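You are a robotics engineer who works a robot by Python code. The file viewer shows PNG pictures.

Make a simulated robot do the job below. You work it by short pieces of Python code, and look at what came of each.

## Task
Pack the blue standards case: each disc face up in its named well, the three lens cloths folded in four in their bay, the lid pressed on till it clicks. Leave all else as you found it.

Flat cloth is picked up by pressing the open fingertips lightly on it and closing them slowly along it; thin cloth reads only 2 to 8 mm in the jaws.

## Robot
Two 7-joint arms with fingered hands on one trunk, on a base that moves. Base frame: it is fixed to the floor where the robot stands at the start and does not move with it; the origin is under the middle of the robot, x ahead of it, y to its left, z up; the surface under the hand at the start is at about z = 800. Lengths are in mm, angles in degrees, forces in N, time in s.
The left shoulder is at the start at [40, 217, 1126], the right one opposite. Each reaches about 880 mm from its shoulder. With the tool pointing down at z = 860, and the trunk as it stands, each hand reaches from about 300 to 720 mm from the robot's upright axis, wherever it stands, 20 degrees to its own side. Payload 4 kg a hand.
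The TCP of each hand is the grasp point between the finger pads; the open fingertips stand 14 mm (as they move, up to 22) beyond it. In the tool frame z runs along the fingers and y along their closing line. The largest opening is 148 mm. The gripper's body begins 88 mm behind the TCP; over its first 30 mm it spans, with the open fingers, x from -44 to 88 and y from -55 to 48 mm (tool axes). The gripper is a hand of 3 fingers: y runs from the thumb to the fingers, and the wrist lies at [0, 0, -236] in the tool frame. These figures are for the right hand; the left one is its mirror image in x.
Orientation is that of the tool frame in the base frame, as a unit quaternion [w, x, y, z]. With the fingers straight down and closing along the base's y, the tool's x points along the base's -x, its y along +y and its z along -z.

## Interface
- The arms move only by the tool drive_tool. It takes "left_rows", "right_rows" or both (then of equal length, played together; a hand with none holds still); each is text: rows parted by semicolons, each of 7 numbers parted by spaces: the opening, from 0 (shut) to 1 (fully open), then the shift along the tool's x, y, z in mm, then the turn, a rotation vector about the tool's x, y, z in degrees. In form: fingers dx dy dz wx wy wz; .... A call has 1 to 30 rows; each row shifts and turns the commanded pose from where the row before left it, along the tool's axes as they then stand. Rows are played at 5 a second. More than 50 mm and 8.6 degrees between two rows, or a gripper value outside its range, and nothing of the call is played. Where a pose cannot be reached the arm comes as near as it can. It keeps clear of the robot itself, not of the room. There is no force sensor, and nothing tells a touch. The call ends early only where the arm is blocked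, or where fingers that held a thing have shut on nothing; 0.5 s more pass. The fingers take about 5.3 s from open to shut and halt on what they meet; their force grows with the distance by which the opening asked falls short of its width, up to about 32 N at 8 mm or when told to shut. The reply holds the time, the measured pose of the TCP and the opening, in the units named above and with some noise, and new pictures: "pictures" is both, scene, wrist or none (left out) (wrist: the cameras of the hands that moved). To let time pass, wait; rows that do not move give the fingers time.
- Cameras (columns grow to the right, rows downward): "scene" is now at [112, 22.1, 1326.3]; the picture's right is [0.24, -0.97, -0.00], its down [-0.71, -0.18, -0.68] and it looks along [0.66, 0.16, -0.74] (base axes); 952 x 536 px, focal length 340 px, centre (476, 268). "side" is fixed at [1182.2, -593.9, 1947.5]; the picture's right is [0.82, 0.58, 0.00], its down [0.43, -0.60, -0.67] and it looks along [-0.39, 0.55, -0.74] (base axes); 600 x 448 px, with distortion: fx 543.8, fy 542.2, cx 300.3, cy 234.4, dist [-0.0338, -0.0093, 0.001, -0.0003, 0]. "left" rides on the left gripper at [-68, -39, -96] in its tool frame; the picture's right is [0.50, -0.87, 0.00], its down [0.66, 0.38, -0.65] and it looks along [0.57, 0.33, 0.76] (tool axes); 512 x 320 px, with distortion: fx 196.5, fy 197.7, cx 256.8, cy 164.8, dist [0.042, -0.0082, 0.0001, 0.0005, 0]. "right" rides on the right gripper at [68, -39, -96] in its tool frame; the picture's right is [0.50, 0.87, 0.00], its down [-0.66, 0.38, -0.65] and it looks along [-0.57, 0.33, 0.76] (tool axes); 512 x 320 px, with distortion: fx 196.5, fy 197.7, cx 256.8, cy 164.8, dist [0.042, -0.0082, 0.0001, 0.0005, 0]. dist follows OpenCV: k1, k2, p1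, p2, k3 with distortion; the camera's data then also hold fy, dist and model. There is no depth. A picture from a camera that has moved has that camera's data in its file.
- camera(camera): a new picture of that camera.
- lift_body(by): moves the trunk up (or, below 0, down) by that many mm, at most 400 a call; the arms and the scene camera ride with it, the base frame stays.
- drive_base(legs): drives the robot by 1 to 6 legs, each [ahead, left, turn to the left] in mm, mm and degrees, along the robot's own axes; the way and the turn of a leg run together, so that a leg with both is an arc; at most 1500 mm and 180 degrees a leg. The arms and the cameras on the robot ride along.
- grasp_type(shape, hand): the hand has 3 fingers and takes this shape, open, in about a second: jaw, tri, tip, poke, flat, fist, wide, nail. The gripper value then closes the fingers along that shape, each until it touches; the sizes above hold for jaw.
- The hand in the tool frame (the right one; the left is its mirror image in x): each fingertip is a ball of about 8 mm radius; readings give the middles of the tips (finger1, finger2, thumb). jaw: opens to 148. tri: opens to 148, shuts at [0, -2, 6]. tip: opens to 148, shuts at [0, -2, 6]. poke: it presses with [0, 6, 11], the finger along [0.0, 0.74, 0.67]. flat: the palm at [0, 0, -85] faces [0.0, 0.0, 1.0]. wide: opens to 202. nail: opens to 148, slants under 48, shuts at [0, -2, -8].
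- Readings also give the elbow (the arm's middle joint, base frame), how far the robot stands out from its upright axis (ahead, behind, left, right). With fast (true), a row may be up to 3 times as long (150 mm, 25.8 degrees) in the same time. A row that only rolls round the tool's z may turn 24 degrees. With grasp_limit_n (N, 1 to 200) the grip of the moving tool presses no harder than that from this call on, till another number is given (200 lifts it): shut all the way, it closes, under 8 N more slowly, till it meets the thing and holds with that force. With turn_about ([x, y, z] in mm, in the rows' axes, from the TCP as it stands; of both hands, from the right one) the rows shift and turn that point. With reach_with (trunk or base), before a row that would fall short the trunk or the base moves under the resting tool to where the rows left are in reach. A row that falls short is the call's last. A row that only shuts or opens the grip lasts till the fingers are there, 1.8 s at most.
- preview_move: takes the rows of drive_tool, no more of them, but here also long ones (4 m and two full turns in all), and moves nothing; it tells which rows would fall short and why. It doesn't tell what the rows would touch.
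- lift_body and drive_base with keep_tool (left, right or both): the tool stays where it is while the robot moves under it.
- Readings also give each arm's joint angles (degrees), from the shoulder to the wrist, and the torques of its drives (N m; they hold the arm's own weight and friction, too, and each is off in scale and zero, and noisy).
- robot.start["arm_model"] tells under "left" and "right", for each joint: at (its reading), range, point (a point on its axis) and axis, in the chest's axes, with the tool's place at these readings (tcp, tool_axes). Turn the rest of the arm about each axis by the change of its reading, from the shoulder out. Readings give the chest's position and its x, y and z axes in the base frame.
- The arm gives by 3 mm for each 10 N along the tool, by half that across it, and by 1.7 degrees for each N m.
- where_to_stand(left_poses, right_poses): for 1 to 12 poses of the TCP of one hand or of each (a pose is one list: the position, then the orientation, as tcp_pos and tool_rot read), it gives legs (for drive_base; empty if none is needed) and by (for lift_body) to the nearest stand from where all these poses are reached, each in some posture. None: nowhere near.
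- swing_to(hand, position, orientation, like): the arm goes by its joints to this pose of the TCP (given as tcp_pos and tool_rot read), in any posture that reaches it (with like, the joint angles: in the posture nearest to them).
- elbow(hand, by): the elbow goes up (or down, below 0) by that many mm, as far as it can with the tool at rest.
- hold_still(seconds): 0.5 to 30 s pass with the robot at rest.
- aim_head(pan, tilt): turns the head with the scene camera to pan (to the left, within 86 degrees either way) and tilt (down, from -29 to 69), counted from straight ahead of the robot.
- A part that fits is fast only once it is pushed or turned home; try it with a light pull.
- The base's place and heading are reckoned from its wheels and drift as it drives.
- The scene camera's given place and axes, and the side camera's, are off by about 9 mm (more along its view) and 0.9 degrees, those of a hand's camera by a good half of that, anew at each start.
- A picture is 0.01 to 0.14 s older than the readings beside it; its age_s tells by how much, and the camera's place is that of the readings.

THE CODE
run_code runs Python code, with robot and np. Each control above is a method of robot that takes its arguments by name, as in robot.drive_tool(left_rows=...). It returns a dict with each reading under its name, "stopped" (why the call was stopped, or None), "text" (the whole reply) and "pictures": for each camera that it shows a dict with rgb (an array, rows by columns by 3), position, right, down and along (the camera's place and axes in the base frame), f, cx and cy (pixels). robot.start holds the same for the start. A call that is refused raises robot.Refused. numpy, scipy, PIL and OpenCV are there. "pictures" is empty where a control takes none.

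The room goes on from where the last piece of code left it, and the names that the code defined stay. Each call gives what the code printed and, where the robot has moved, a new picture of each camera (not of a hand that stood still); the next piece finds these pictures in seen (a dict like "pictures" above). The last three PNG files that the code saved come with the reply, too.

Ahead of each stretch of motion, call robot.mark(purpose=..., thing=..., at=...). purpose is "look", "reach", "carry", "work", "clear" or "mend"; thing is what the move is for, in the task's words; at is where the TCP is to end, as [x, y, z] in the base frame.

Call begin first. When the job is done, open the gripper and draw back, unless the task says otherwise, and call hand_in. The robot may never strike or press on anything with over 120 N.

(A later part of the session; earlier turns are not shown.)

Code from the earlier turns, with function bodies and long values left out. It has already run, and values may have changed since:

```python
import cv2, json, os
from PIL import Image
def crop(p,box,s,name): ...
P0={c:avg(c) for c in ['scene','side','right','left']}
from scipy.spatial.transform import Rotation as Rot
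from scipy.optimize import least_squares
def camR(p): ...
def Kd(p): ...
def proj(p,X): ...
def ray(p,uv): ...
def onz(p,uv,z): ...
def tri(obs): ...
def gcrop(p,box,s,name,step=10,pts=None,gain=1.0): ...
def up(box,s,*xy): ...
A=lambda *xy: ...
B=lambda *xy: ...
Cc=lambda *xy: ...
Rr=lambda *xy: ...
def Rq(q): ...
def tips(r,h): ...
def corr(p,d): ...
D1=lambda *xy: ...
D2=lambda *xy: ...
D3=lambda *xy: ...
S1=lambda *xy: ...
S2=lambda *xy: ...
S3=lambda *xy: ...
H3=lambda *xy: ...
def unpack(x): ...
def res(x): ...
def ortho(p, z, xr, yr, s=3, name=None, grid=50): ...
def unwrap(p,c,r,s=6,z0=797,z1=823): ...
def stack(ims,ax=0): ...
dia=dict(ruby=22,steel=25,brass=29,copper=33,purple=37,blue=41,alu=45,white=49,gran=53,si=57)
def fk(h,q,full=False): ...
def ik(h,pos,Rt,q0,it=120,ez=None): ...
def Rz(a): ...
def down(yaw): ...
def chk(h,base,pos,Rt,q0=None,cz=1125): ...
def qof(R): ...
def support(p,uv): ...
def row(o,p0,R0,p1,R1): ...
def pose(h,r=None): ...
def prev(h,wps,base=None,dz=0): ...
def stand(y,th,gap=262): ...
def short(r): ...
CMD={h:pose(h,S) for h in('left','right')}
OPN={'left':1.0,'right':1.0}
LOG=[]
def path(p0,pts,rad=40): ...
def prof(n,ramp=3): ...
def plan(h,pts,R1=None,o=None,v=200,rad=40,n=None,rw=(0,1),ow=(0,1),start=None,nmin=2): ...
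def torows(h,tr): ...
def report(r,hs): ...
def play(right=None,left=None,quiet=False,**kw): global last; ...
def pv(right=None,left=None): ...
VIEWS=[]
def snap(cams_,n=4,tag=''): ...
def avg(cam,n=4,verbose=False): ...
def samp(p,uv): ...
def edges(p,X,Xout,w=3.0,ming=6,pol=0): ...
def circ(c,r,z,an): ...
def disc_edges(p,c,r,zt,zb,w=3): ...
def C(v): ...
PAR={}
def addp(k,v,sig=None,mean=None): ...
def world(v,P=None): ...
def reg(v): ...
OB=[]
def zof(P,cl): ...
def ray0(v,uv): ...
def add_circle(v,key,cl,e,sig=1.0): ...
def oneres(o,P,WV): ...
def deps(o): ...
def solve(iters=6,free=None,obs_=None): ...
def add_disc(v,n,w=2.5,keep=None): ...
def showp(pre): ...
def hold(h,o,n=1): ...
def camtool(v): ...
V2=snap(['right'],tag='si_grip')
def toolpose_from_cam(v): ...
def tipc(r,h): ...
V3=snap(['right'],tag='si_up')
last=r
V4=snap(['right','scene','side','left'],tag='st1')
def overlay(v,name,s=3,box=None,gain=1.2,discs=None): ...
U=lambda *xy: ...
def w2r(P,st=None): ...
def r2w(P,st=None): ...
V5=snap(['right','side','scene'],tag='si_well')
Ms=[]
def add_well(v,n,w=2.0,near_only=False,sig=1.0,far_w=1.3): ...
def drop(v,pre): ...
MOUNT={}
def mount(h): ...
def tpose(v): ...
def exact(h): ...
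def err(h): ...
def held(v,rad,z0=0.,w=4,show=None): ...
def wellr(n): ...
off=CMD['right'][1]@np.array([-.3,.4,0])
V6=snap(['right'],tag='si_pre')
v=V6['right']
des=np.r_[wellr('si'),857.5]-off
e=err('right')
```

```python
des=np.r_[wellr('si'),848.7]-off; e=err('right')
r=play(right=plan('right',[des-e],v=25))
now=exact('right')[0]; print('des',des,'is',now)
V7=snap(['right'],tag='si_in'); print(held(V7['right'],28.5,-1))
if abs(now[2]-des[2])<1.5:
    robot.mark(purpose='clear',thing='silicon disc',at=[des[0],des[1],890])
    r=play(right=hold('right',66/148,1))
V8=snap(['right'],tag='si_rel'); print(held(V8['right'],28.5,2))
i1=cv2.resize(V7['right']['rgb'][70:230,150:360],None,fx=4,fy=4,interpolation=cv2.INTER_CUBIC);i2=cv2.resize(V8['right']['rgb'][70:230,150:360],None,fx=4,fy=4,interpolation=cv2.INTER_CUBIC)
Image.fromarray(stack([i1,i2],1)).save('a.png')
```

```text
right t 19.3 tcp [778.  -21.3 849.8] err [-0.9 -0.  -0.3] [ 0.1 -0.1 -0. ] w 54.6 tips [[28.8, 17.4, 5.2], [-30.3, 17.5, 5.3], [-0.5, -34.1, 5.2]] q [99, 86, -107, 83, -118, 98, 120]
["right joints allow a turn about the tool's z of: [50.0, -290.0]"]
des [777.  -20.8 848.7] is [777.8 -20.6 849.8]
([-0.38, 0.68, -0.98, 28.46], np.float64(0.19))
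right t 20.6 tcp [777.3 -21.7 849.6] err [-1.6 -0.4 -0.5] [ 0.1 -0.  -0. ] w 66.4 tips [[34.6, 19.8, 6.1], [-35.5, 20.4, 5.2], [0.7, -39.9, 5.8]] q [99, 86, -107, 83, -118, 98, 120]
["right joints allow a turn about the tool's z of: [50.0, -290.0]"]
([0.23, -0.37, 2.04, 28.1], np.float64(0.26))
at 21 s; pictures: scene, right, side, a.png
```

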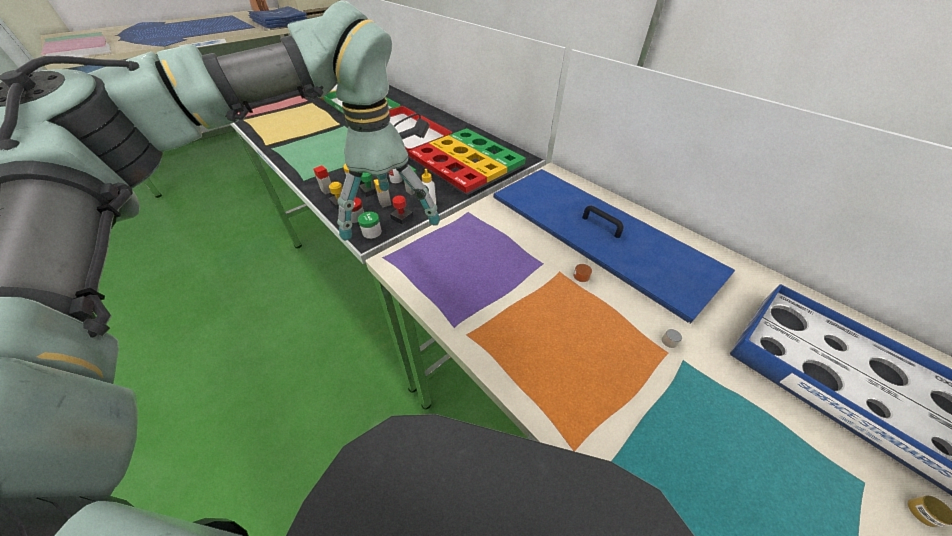

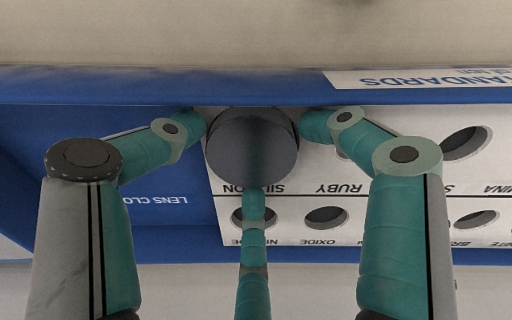

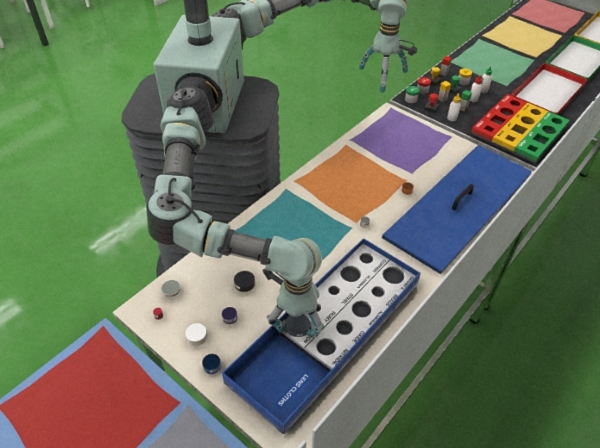

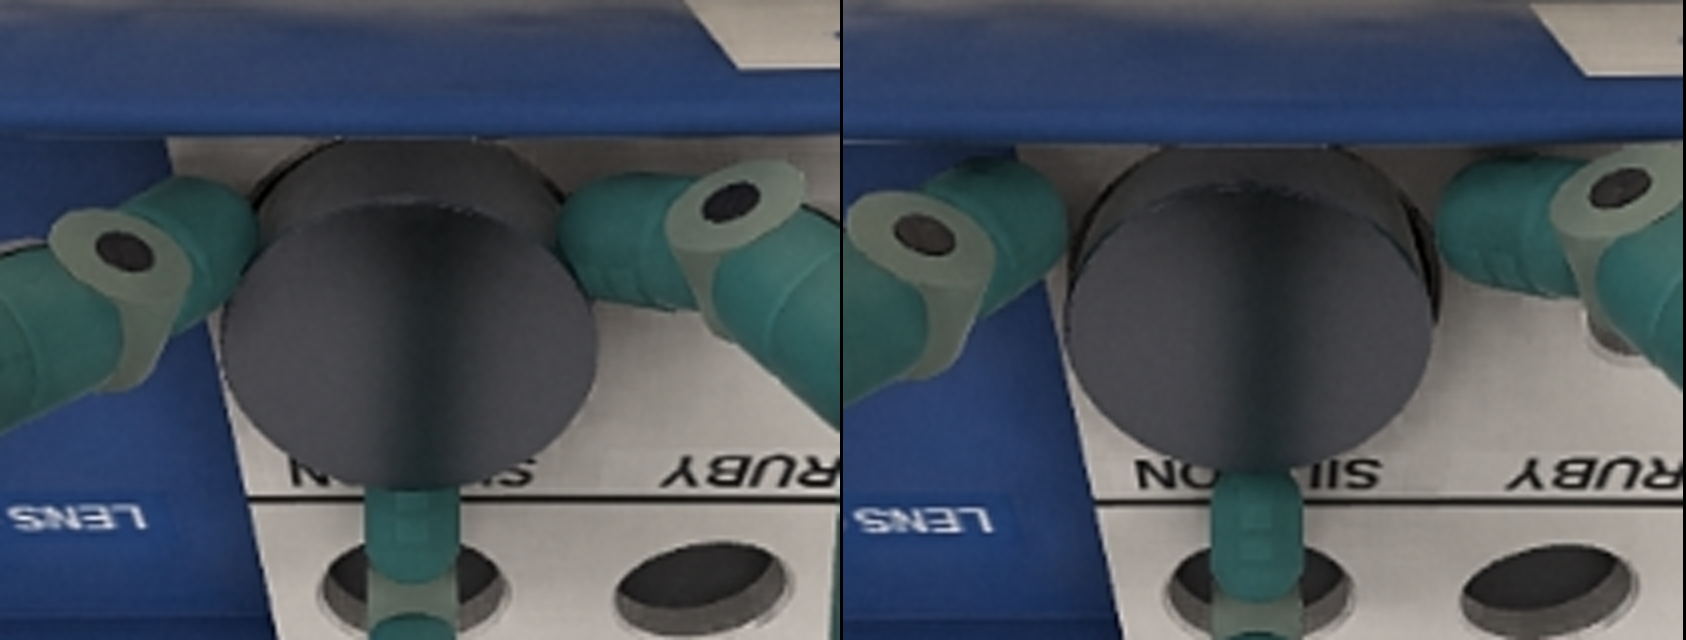

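```python
NAME=dict(si='silicon disc',blue='nitride disc',purple='oxide disc',white='alumina disc',alu='aluminium disc',ruby='ruby disc',gran='granite disc',brass='brass disc',steel='steel disc',copper='copper disc')
dia['ruby']=21
EFF=np.array([-1.3,-0.4,-1.0])
left_on=[n for n in dia if n!='si']
def discr(n): return w2r(np.r_[PAR['d_'+n][:2],0])[:2]
def reach(n,yaw,via=None,zt=895,check=True):
    d=np.r_[discr(n),822.3]-EFF; p=CMD['right'][0]
    pts=[np.r_[p[:2],zt]]+([np.r_[via,zt]] if via is not None else [])+[np.r_[d[:2],zt],d]
    Pth,L=path(p,pts,28); f0=22/L[-1]; f1=1-35/L[-1]
    tr=plan('right',pts,down(yaw),o=(dia[n]+15)/148,v=210,rad=28,rw=(f0,f1),ow=(.2,1))
    # slow the last part a little
    t=pv(right=tr); print(n,len(tr),t)
    assert t.startswith('every')
    robot.mark(purpose='reach',thing=NAME[n],at=list(np.round(d+EFF,1)))
    play(right=tr)
    v=reg(snap(['right'],tag=n+'_open')['right']); print('tool',tpose(v)[0],'disc',discr(n))
    return v
def grip(n):
    play(right=hold('right',max(0,(dia[n]-12)/148),1),grasp_limit_n=12)
    v=reg(snap(['right'],tag=n+'_grip')['right']); print('held',held(v,dia[n]/2,0),tipc(last,'right'))
    assert abs(last['right_grip_width']-(dia[n]-2.7))<3
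    GZ[n]=tpose(v)[0][2]
    return v
GZ={}
v=reach('blue',24.7)
overlay(v,'a.png',discs=left_on)
```

```text
blue 12 every row is in reach
right t 23.6 tcp [ 666.7 -206.9  821.9] err [-1.6 -0.  -1.4] [-0.  -0.  -0.2] w 56.0 tips [[30.8, 18.0, 5.7], [-30.8, 18.3, 6.6], [0.1, -36.1, 5.1]] q [108, 109, -112, 77, -126, 102, 32]
["right joints allow a turn about the tool's z of: [160.0, -210.0]"]
tool [ 667.  -207.   821.7] disc [ 667.  -207.3]
at 24 s; pictures: scene, right, side, a.png
```

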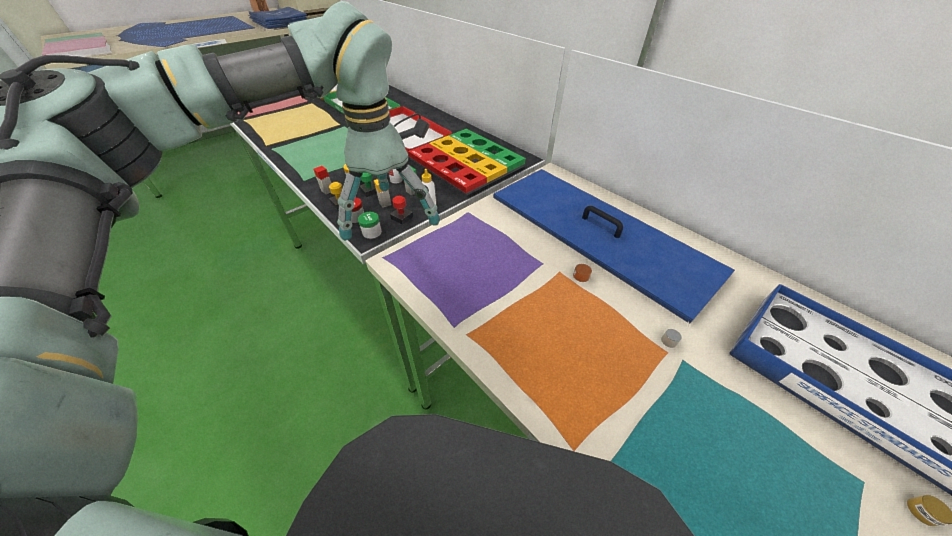

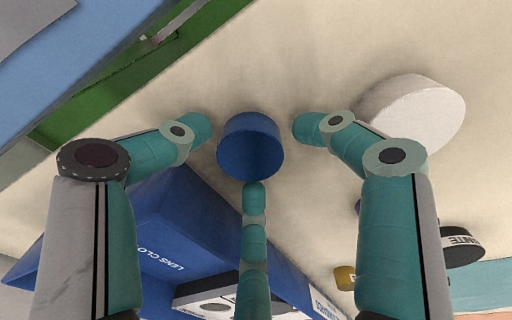

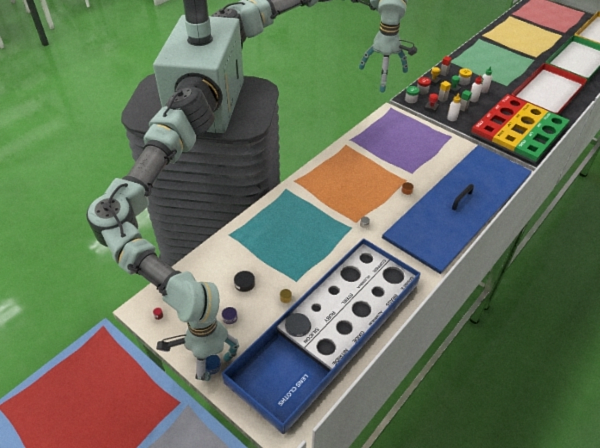

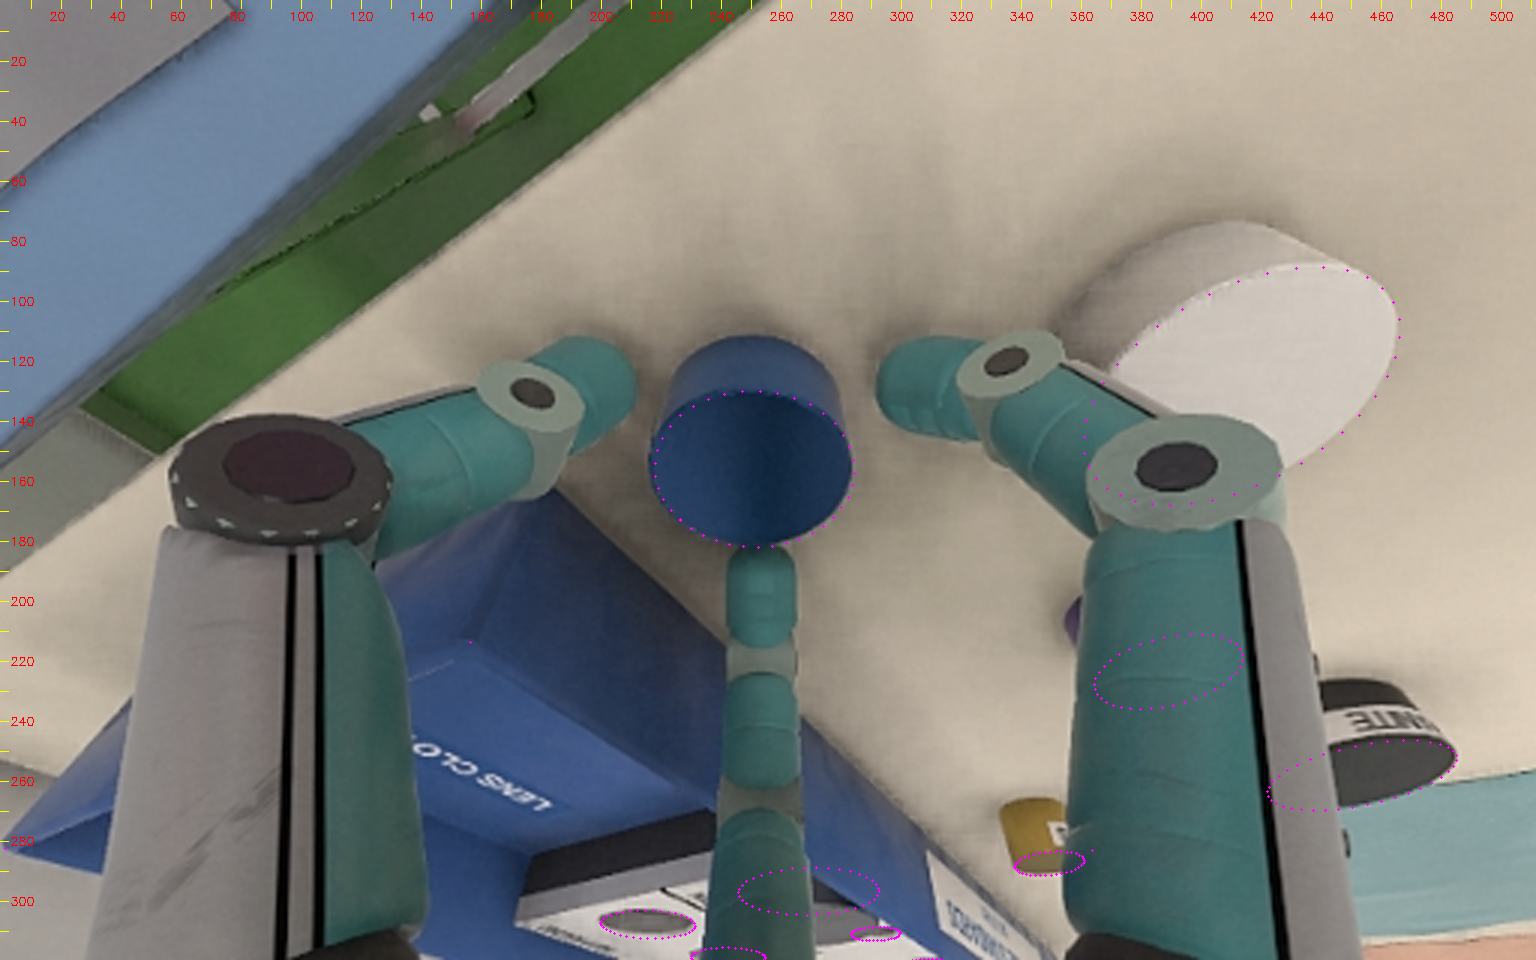

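```python
def addview(v,discs=(),wells=()):
    reg(v)
    for n in discs:
        try: add_disc(v,n,2.5)
        except Exception as ex: print('disc',n,ex)
    for n in wells: add_well(v,n,2)
placed=['si']
def carry(n,yaw,via=None,zt=897):
    d=np.r_[wellr(n),GZ[n]+38]-EFF; p=CMD['right'][0]
    pts=[np.r_[p[:2],zt]]+([np.r_[via,zt]] if via is not None else [])+[np.r_[d[:2],zt],d]
    Pth,L=path(p,pts,24); f0=25/L[-1]; f1=1-28/L[-1]
    tr=plan('right',pts,down(yaw),v=200,rad=24,rw=(f0,f1))
    t=pv(right=tr+plan('right',[d-[0,0,10]],start=tr[-1][1:])); print(n,len(tr),t)
    assert t.startswith('every')
    robot.mark(purpose='carry',thing=NAME[n],at=list(np.round(np.r_[wellr(n),850.5],1)))
    play(right=tr)
    v=reg(snap(['right'],tag=n+'_pre')['right'])
    addview(v,wells=[k for k in dia if k not in placed and k!=n])
    SD=solve(2)
    print('held',held(v,dia[n]/2,GZ[n]-821.5),tipc(last,'right'),'tool',tpose(v)[0],'well',wellr(n),'view',np.round(PAR['v_'+v['id']],2).tolist())
    return v
def insert(n,offt=(-.2,.3)):
    off=CMD['right'][1]@np.r_[offt,0]
    des=np.r_[wellr(n),GZ[n]+36.5]-off; p=exact('right')[0]; e=p-CMD['right'][0]
    tr=[]
    if np.linalg.norm((des-p)[:2])>0.7:
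        tr=[(OPN['right'],des-e,CMD['right'][1])]*2
    des[2]=850.3
    tr+=plan('right',[des-e],v=25,start=tr[-1][1:] if tr else None)
    play(right=tr)
    v=reg(snap(['right'],tag=n+'_in')['right']); now=tpose(v)[0]; print('des',des,'is',now,'held',held(v,dia[n]/2,GZ[n]-821.5))
    return v,now-des
def release(n):
    robot.mark(purpose='clear',thing=NAME[n],at=list(np.round(np.r_[wellr(n),890],1)))
    play(right=hold('right',(dia[n]+6)/148,1))
    v=reg(snap(['right'],tag=n+'_rel')['right']); print('after',held(v,dia[n]/2,tpose(v)[0][2]-846.5))
    placed.append(n); left_on.remove(n)
    return v
def strip(vs,name='a.png',box=(170,80,340,220),s=3):
    Image.fromarray(stack([cv2.resize(v['rgb'][box[1]:box[3],box[0]:box[2]],None,fx=s,fy=s,interpolation=cv2.INTER_CUBIC) for v in vs],1)).save(name)
addview(v,discs=['blue'])
grip('blue')
v=carry('blue',24.7)
overlay(v,'a.png',discs=left_on[:1])
```

```text
right t 24.5 tcp [ 667.  -206.9  821.4] err [-1.3 -0.  -1.9] [-0.  -0.  -0.2] w 39.5 tips [[22.0, 13.0, 5.0], [-23.3, 12.4, 4.5], [0.4, -27.1, 5.2]] q [108, 108, -112, 77, -126, 102, 32]
["right joints allow a turn about the tool's z of: [160.0, -210.0]"]
held ([0.34, 0.44, -0.1, 20.76], np.float64(0.1)) (array([-0.5, -0.8]), np.float64(26.351411992280166))
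blue 12 every row is in reach
right t 27.4 tcp [862.8 -28.5 858.8] err [-1.1 -0.4 -1.5] [ 0.1  0.  -0.2] w 39.2 tips [[22.0, 13.0, 5.0], [-23.3, 12.4, 4.5], [0.4, -27.1, 5.2]] q [93, 71, -102, 52, -114, 100, 44]
["right joints allow a turn about the tool's z of: [130.0, -210.0]"]
median |r| 0.12 n 3028
held ([0.18, 0.44, -0.34, 20.62], np.float64(0.09)) (array([-0.5, -0.8]), np.float64(26.351411992280166)) tool [863.2 -28.6 858.9] well [863.5 -29. ] view [0.13, 0.12, 0.03, -0.0, 0.02, 0.0]
at 27 s; pictures: scene, right, side, a.png
```

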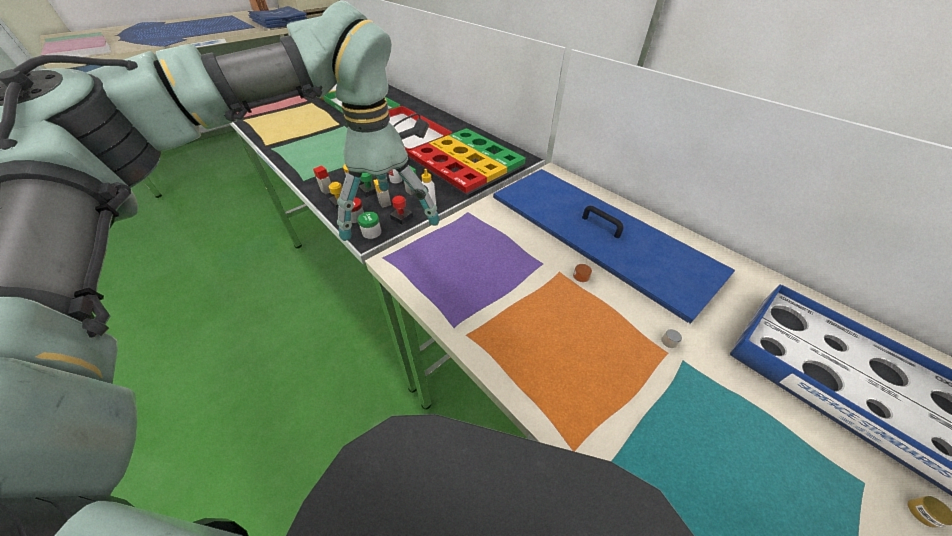

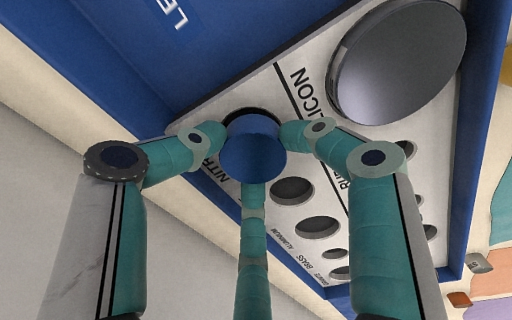

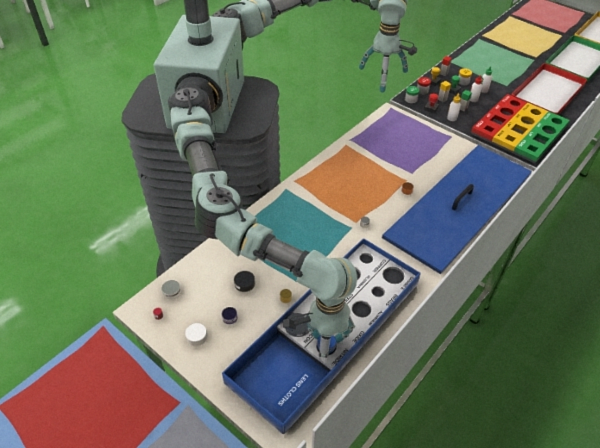

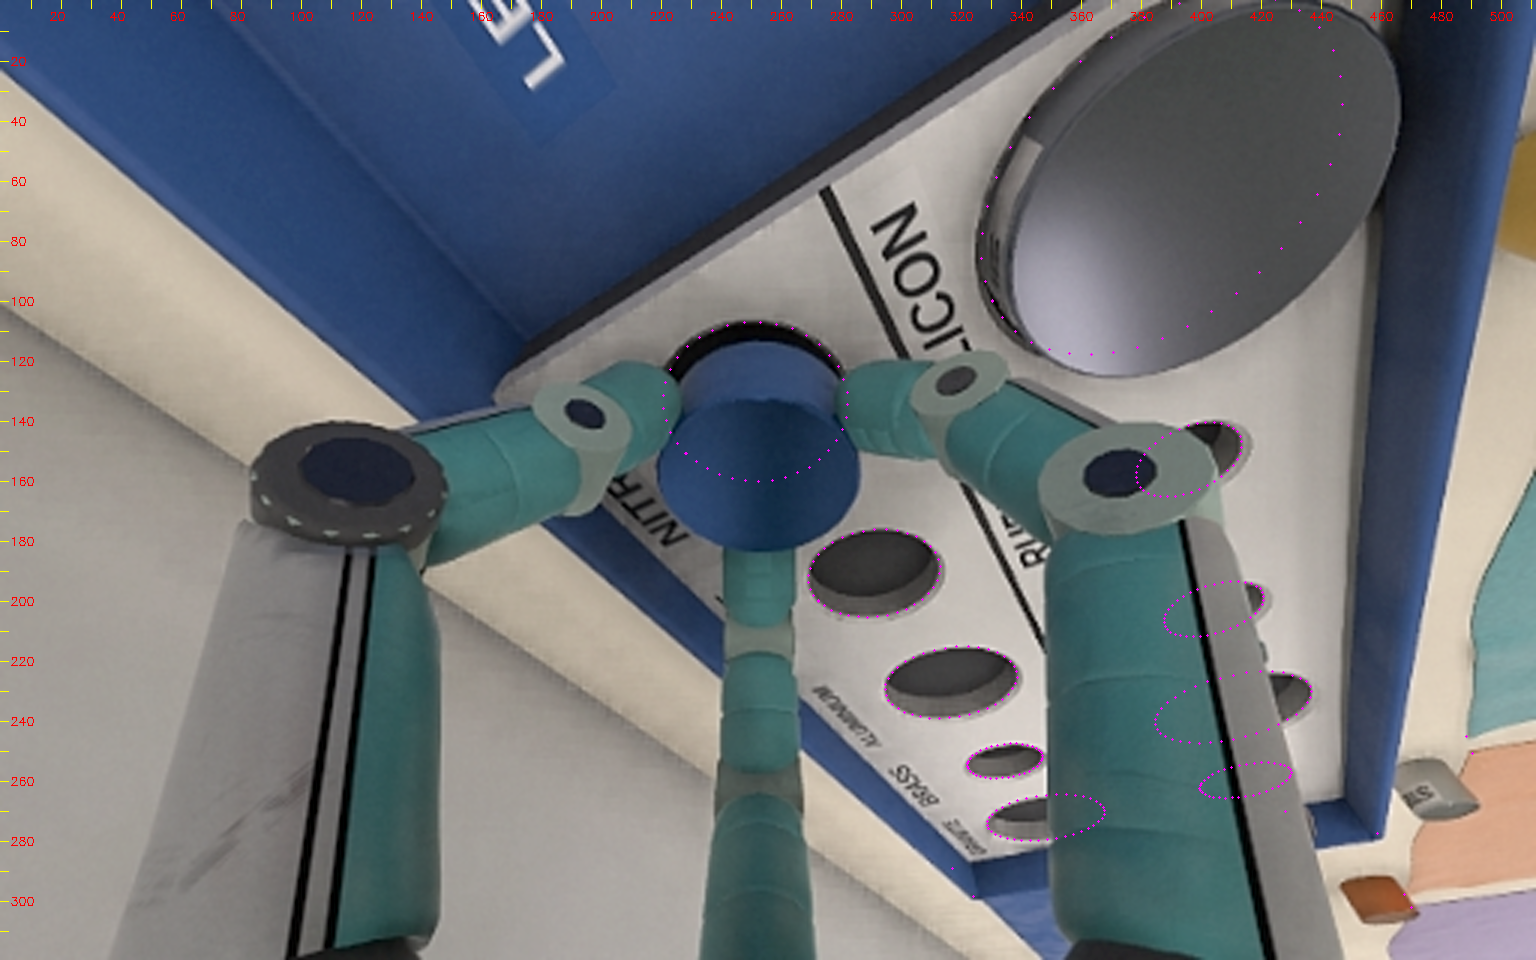

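```python
v1,d=insert('blue',(0,0.1))
assert abs(d[2])<2
v2=release('blue')
strip([v1,v2],'b.png',s=4)
v=reach('purple',24.7)
overlay(v,'a.png',discs=left_on)
```

```text
right t 28.3 tcp [863.5 -29.6 850.2] err [-0.8 -1.  -1.5] [ 0.1  0.  -0.2] w 39.2 tips [[22.0, 13.0, 5.0], [-23.3, 12.4, 4.5], [0.4, -27.1, 5.2]] q [91, 71, -102, 52, -113, 98, 44]
["right joints allow a turn about the tool's z of: [130.0, -210.0]"]
des [863.5 -29.1 850.3] is [863.8 -29.8 850.3] held ([8.12, -3.93, -11.73, 17.91], np.float64(0.12))
right t 29.7 tcp [863.4 -29.7 850.6] err [-0.9 -1.1 -1.1] [ 0.1  0.  -0.2] w 46.8 tips [[27.0, 15.5, 6.0], [-26.5, 14.9, 6.0], [0.1, -31.0, 5.5]] q [91, 71, -102, 52, -113, 98, 44]
["right joints allow a turn about the tool's z of: [130.0, -210.0]"]
after ([-0.02, 0.66, 4.26, 20.22], np.float64(0.22))
purple 11 every row is in reach
right t 32.5 tcp [616.3 -82.2 822.3] err [-1.3  0.3 -1. ] [ 0.  -0.  -0.2] w 52.9 tips [[29.5, 17.6, 5.7], [-30.2, 16.5, 5.9], [0.0, -34.0, 5.1]] q [108, 115, -112, 110, -133, 106, 57]
["right joints allow a turn about the tool's z of: [140.0, -240.0]"]
tool [616.6 -82.3 822.3] disc [616.3 -82.9]
at 32 s; pictures: scene, right, side, b.png, a.png
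```

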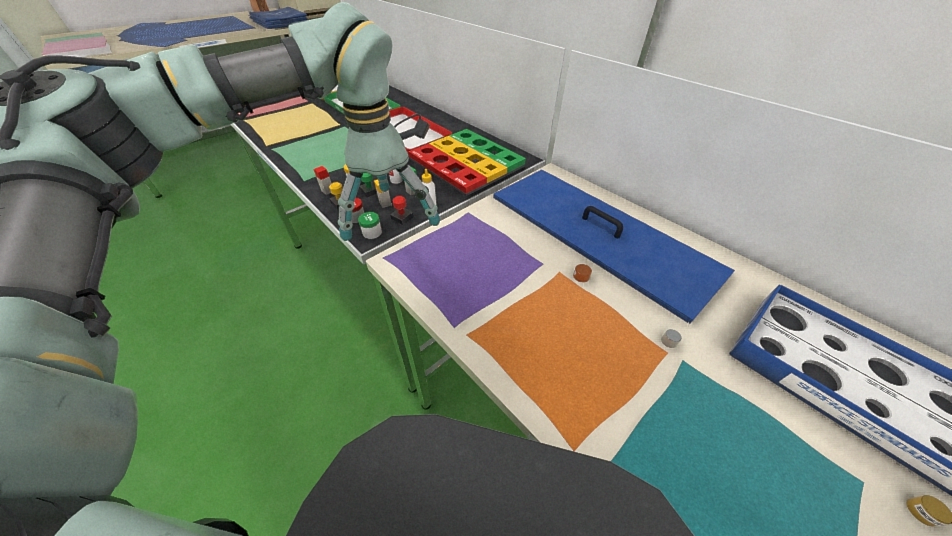

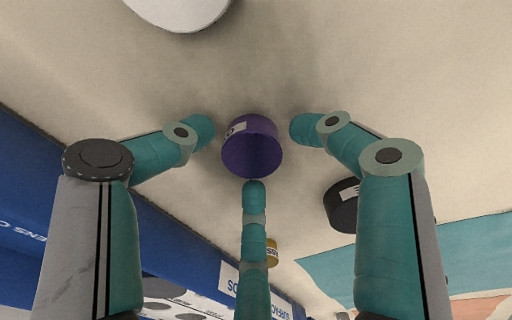

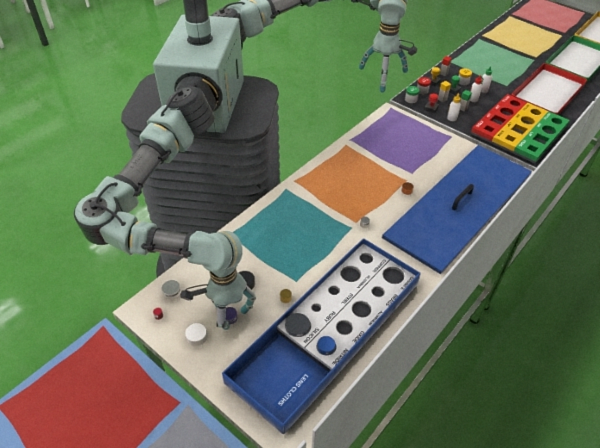

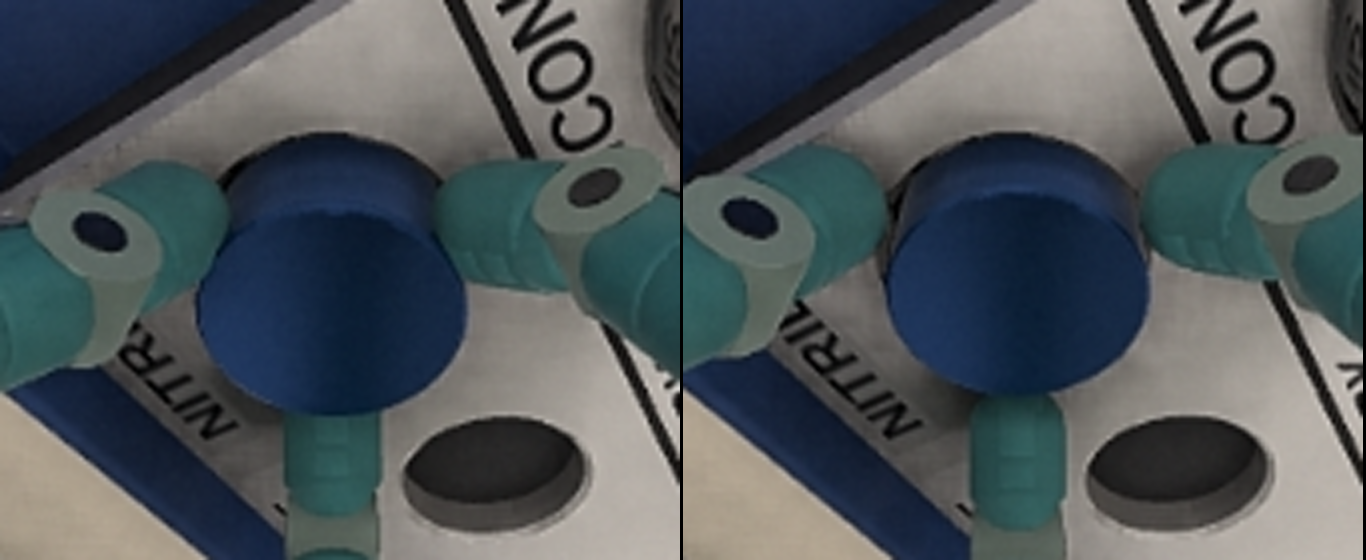

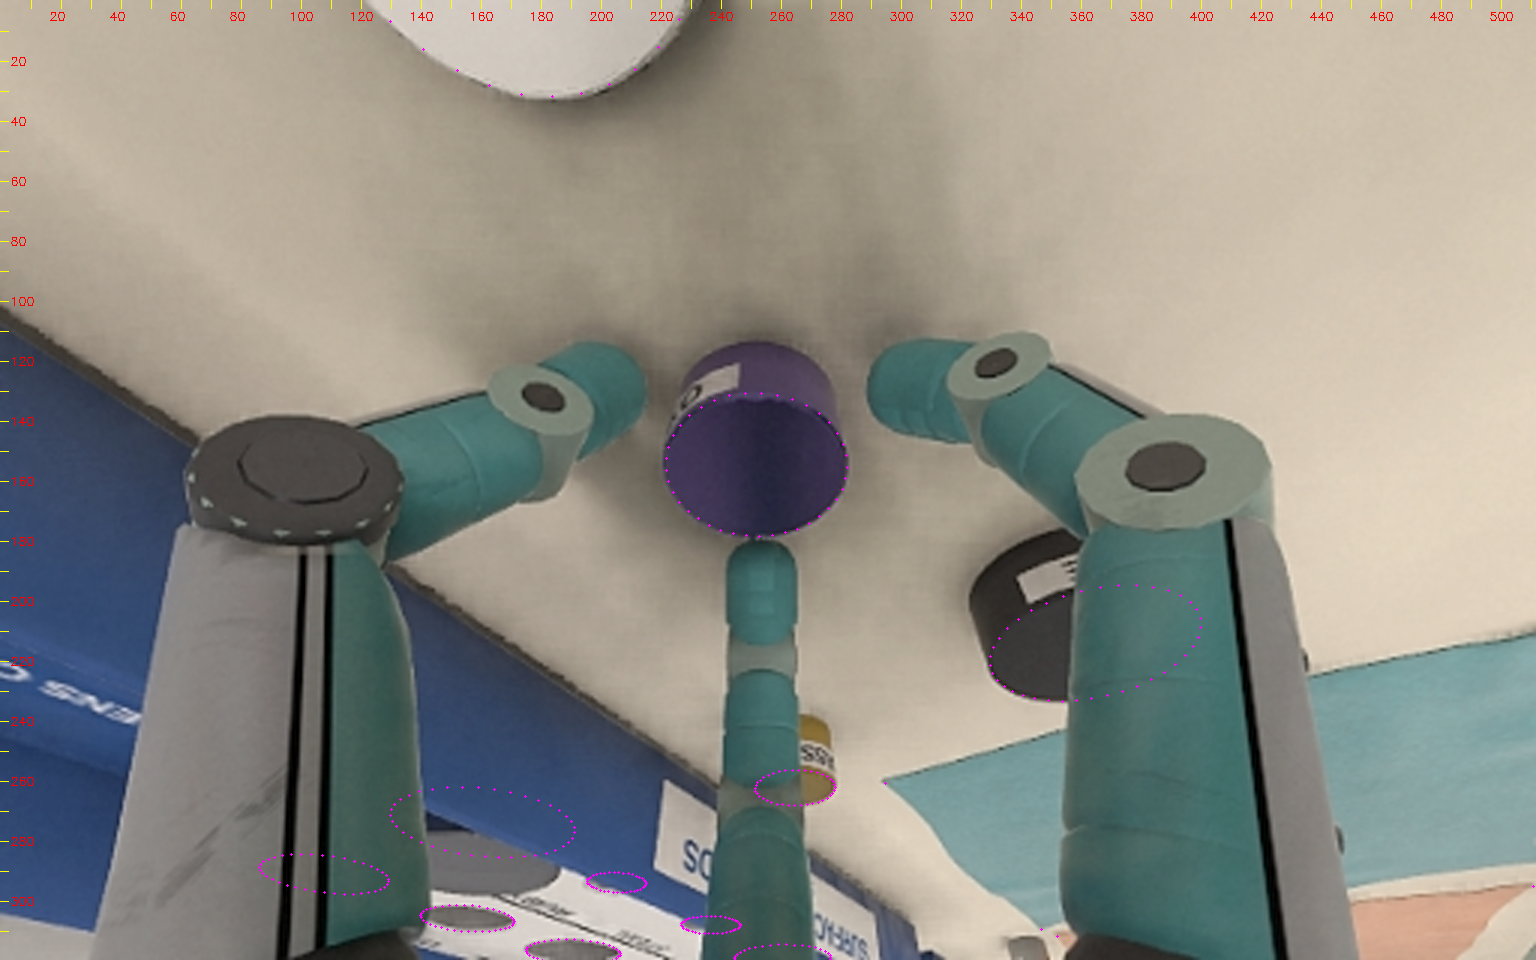

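```python
addview(v,discs=['purple'])
grip('purple')
v0=carry('purple',24.7)
v1,d=insert('purple',(0,0.1))
assert abs(d[2])<2
v2=release('purple')
strip([v0,v1,v2],'b.png',s=3)
v=reach('alu',5)
overlay(v,'a.png',discs=left_on)
```

```text
right t 33.7 tcp [616.1 -82.5 821.5] err [-1.5  0.  -1.8] [ 0.  -0.  -0.2] w 35.0 tips [[20.8, 11.9, 4.5], [-21.5, 12.3, 5.1], [-0.1, -23.8, 4.5]] q [108, 115, -112, 111, -133, 106, 57]
["right joints allow a turn about the tool's z of: [140.0, -240.0]"]
held ([-0.2, 0.66, -0.03, 18.81], np.float64(0.08)) (array([-0.5,  0.4]), np.float64(24.181725499599647))
purple 12 every row is in reach
right t 36.7 tcp [870.7  39.7 859.3] err [-0.4 -0.3 -1.2] [ 0.1  0.  -0.2] w 35.8 tips [[20.8, 11.9, 4.5], [-21.5, 12.3, 5.1], [-0.1, -23.8, 4.5]] q [94, 67, -104, 58, -114, 99, 54]
["right joints allow a turn about the tool's z of: [120.0, -220.0]"]
median |r| 0.12 n 3284
held ([-0.36, 0.55, -0.05, 18.88], np.float64(0.09)) (array([-0.5,  0.4]), np.float64(24.181725499599647)) tool [870.9  39.5 859.4] well [870.   39.5] view [0.24, 0.14, 0.05, -0.01, 0.01, 0.0]
right t 37.8 tcp [869.5  39.5 850.3] err [-0.7 -0.4 -1.1] [ 0.1  0.  -0.2] w 36.1 tips [[21.5, 10.9, 4.8], [-21.5, 12.3, 5.1], [-0.1, -23.8, 4.5]] q [93, 67, -103, 59, -113, 98, 55]
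["right joints allow a turn about the tool's z of: [120.0, -230.0]"]
des [870.   39.5 850.3] is [869.8  39.3 850.4] held ([8.14, -4.2, -12.29, 16.13], np.float64(0.16))
right t 39.0 tcp [869.6  39.4 850.7] err [-0.6 -0.5 -0.7] [ 0.1  0.  -0.2] w 42.6 tips [[25.2, 14.3, 6.6], [-23.6, 14.6, 6.1], [0.4, -28.7, 5.0]] q [93, 67, -103, 59, -113, 98, 55]
["right joints allow a turn about the tool's z of: [120.0, -230.0]"]
after ([-0.4, 0.35, 4.5, 18.23], np.float64(0.27))
alu 16 every row is in reach
right t 43.4 tcp [ 444.7 -108.4  822. ] err [-1.   0.6 -1.3] [ 0.1 -0.2 -0.1] w 60.8 tips [[32.2, 19.0, 5.4], [-32.9, 19.7, 6.2], [0.4, -38.4, 6.5]] q [102, 144, -104, 130, -138, 110, 64]
["right joints allow a turn about the tool's z of: [120.0, -270.0]"]
tool [ 444.6 -108.2  822.1] disc [ 444.4 -109.4]
at 43 s; pictures: scene, right, side, b.png, a.png
```

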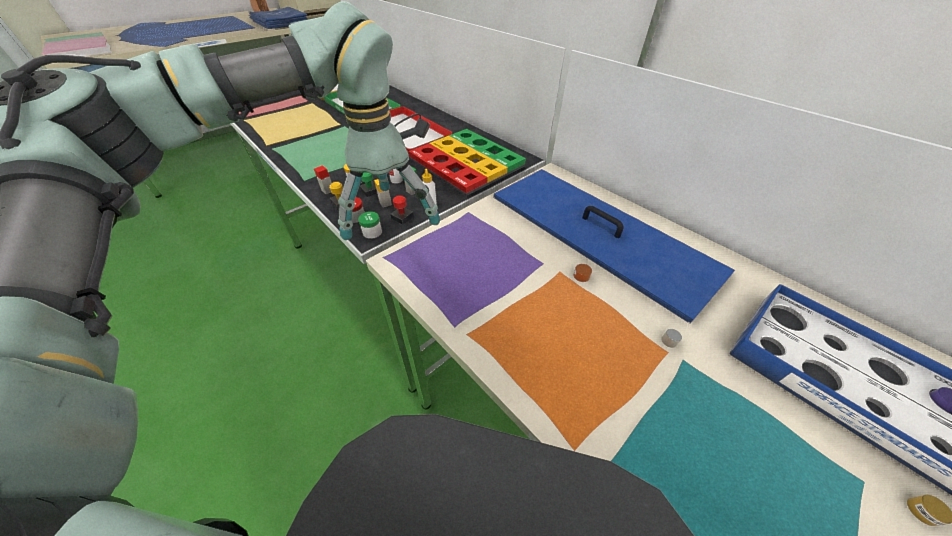

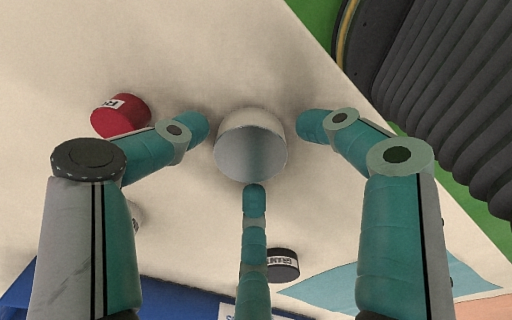

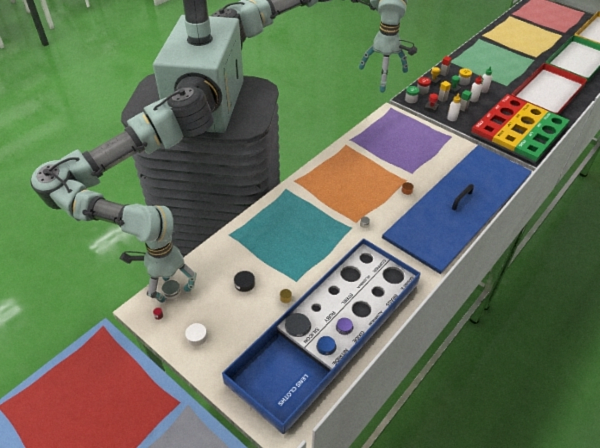

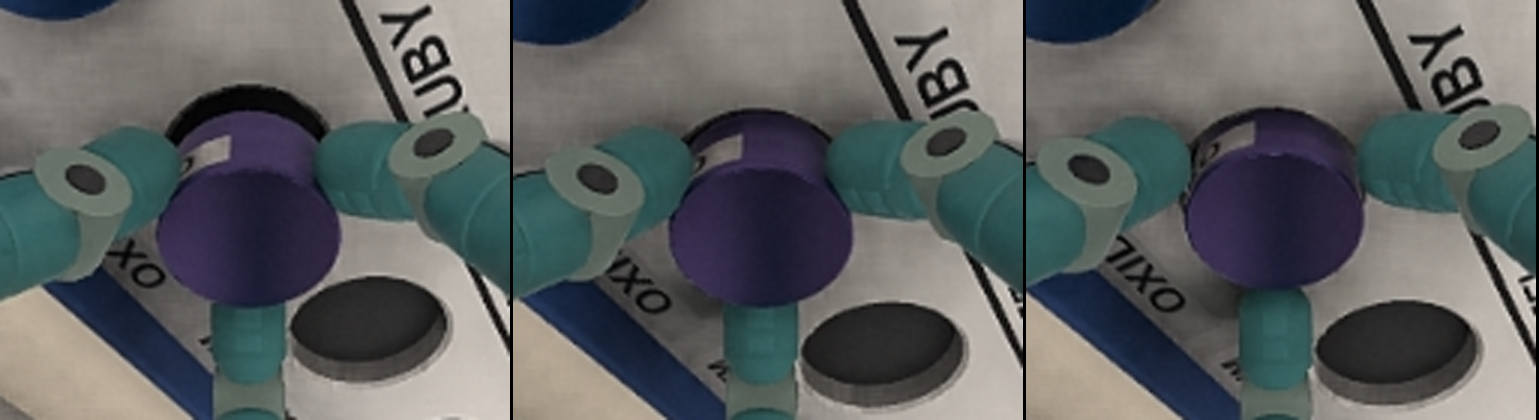

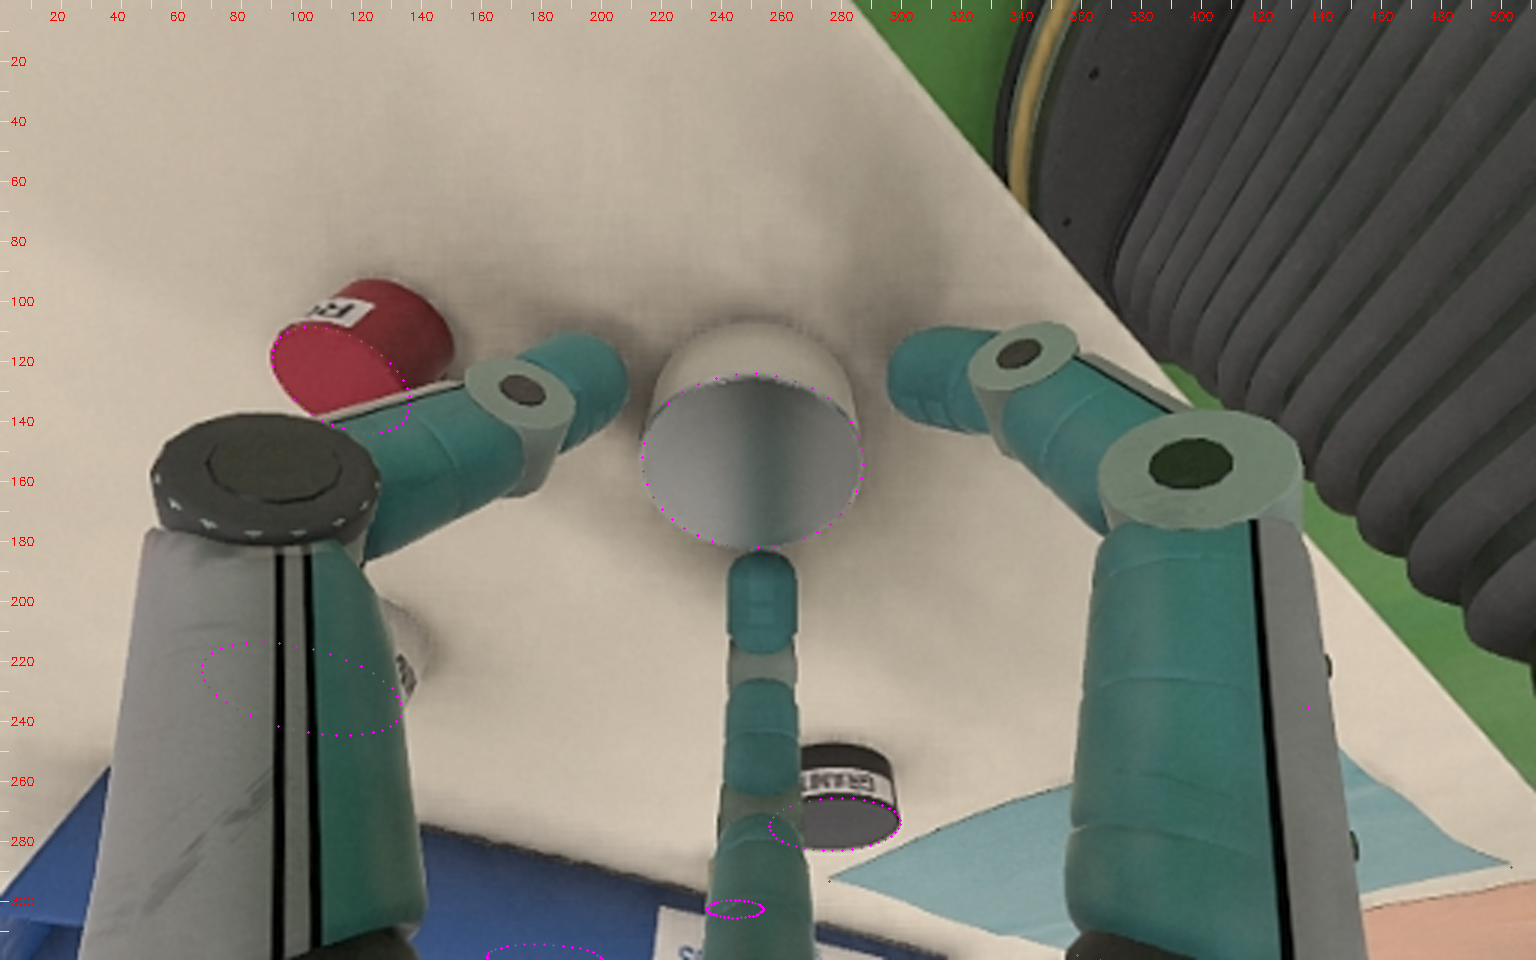

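```python
addview(v,discs=['alu'])
grip('alu')
v0=carry('alu',24.7)
v1,d=insert('alu',(0,0.1))
assert abs(d[2])<2
v2=release('alu')
strip([v0,v1,v2],'b.png',s=3)
v=reach('ruby',-20)
overlay(v,'a.png',discs=left_on)
```

```text
right t 44.3 tcp [ 444.7 -108.5  821.6] err [-1.   0.5 -1.7] [ 0.2 -0.2 -0.1] w 45.1 tips [[24.2, 14.3, 4.3], [-25.6, 13.5, 4.8], [0.0, -28.4, 5.4]] q [102, 144, -104, 130, -138, 110, 64]
["right joints allow a turn about the tool's z of: [120.0, -270.0]"]
held ([-0.52, -0.11, -0.1, 22.54], np.float64(0.17)) (array([-0.5,  0.1]), np.float64(28.48250768178803))
alu 17 every row is in reach
right t 46.3 tcp [577.6 -42.5 896.2] err [-300.2 -151.    35.6] [  0.1   0.1 -12.8] w 32.2 tips [[20.9, 12.0, 5.7], [-21.3, 11.9, 6.0], [-1.1, -23.4, 5.9]] q [100, 117, -94, 124, -131, 119, 73]
STOPPED stopped in row 7 (right hand): the held thing left the tool; the commanded pose is now the measured one
["right joints allow a turn about the tool's z of: [120.0, -260.0]", 'stopped in row 7 (right hand): the held thing left the tool; the commanded pose is now the measured one']
Traceback (most recent call last):
  File "code28", line 4, in <module>
    v0=carry('alu',24.7)
  File "code25", line 17, in carry
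    play(right=tr)
    ~~~~^^^^^^^^^^
  File "code12", line 61, in play
    report(r,trs); raise RuntimeError('stopped: '+str(r['stopped']))
                   ^^^^^^^^^^^^^^^^^^^^^^^^^^^^^^^^^^^^^^^^^^^^^^^^^
RuntimeError: stopped: stopped in row 7 (right hand): the held thing left the tool; the commanded pose is now the measured one
at 46 s; pictures: scene, right, side
```

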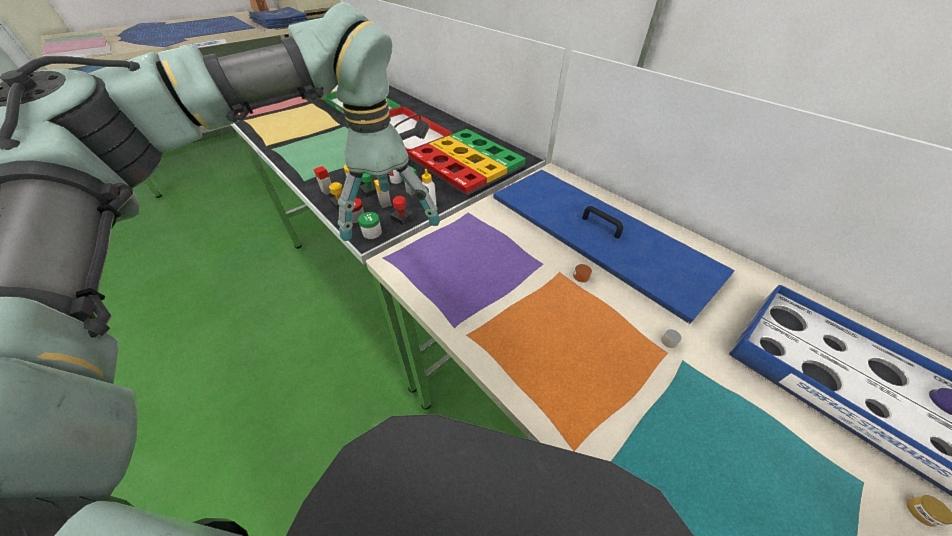

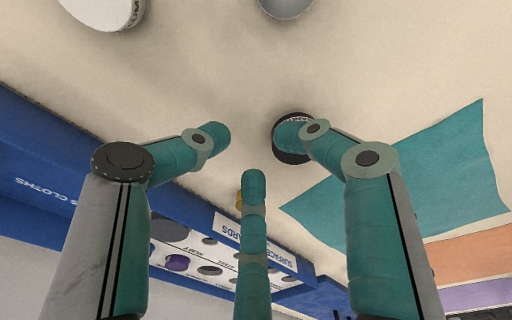

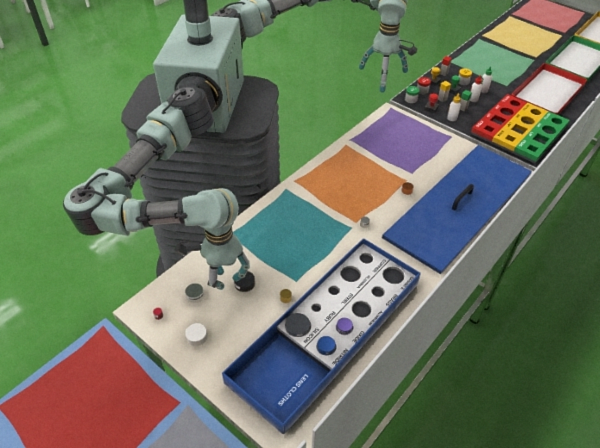

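```python
CMD['right']=pose('right')
V9=snap(['right','side'],n=8,tag='alu_drop')
for r in LOG[-4:]: print(r['time'],r['right_grip_width'],r['right_fingertips'],r['right_joint torques'])
qs=world(reg(V9['side'])); qr=world(reg(V9['right']))
i1=ortho(qs,821,(400,640),(-230,60),3); i2=ortho(qr,821,(400,640),(-230,60),3)
Image.fromarray(stack([i1,i2],1)).save('a.png')
i1=cv2.resize(V9['side']['rgb'][270:320,140:220],None,fx=10,fy=10,interpolation=cv2.INTER_CUBIC);i2=cv2.resize(P0['side']['rgb'][270:320,140:220],None,fx=10,fy=10,interpolation=cv2.INTER_CUBIC)
Image.fromarray(stack([i1,i2],1)).save('b.png')
```

```text
39.0 42.6 [[25.2, 14.3, 6.6], [-23.6, 14.6, 6.1], [0.4, -28.7, 5.0]] [12.96, -1.13, 4.79, -2.66, -0.24, -0.09, 0.19]
43.4 60.8 [[32.2, 19.0, 5.4], [-32.9, 19.7, 6.2], [0.4, -38.4, 6.5]] [-7.62, -2.88, 4.76, -0.32, -0.11, -0.24, 0.13]
44.3 45.1 [[24.2, 14.3, 4.3], [-25.6, 13.5, 4.8], [0.0, -28.4, 5.4]] [-7.05, -2.94, 5.1, -0.29, -0.29, -0.03, 0.2]
46.3 32.2 [[20.9, 12.0, 5.7], [-21.3, 11.9, 6.0], [-1.1, -23.4, 5.9]] [-0.33, -3.3, 4.78, -0.48, -0.22, -0.12, 0.27]
at 46 s; pictures: a.png, b.png
```

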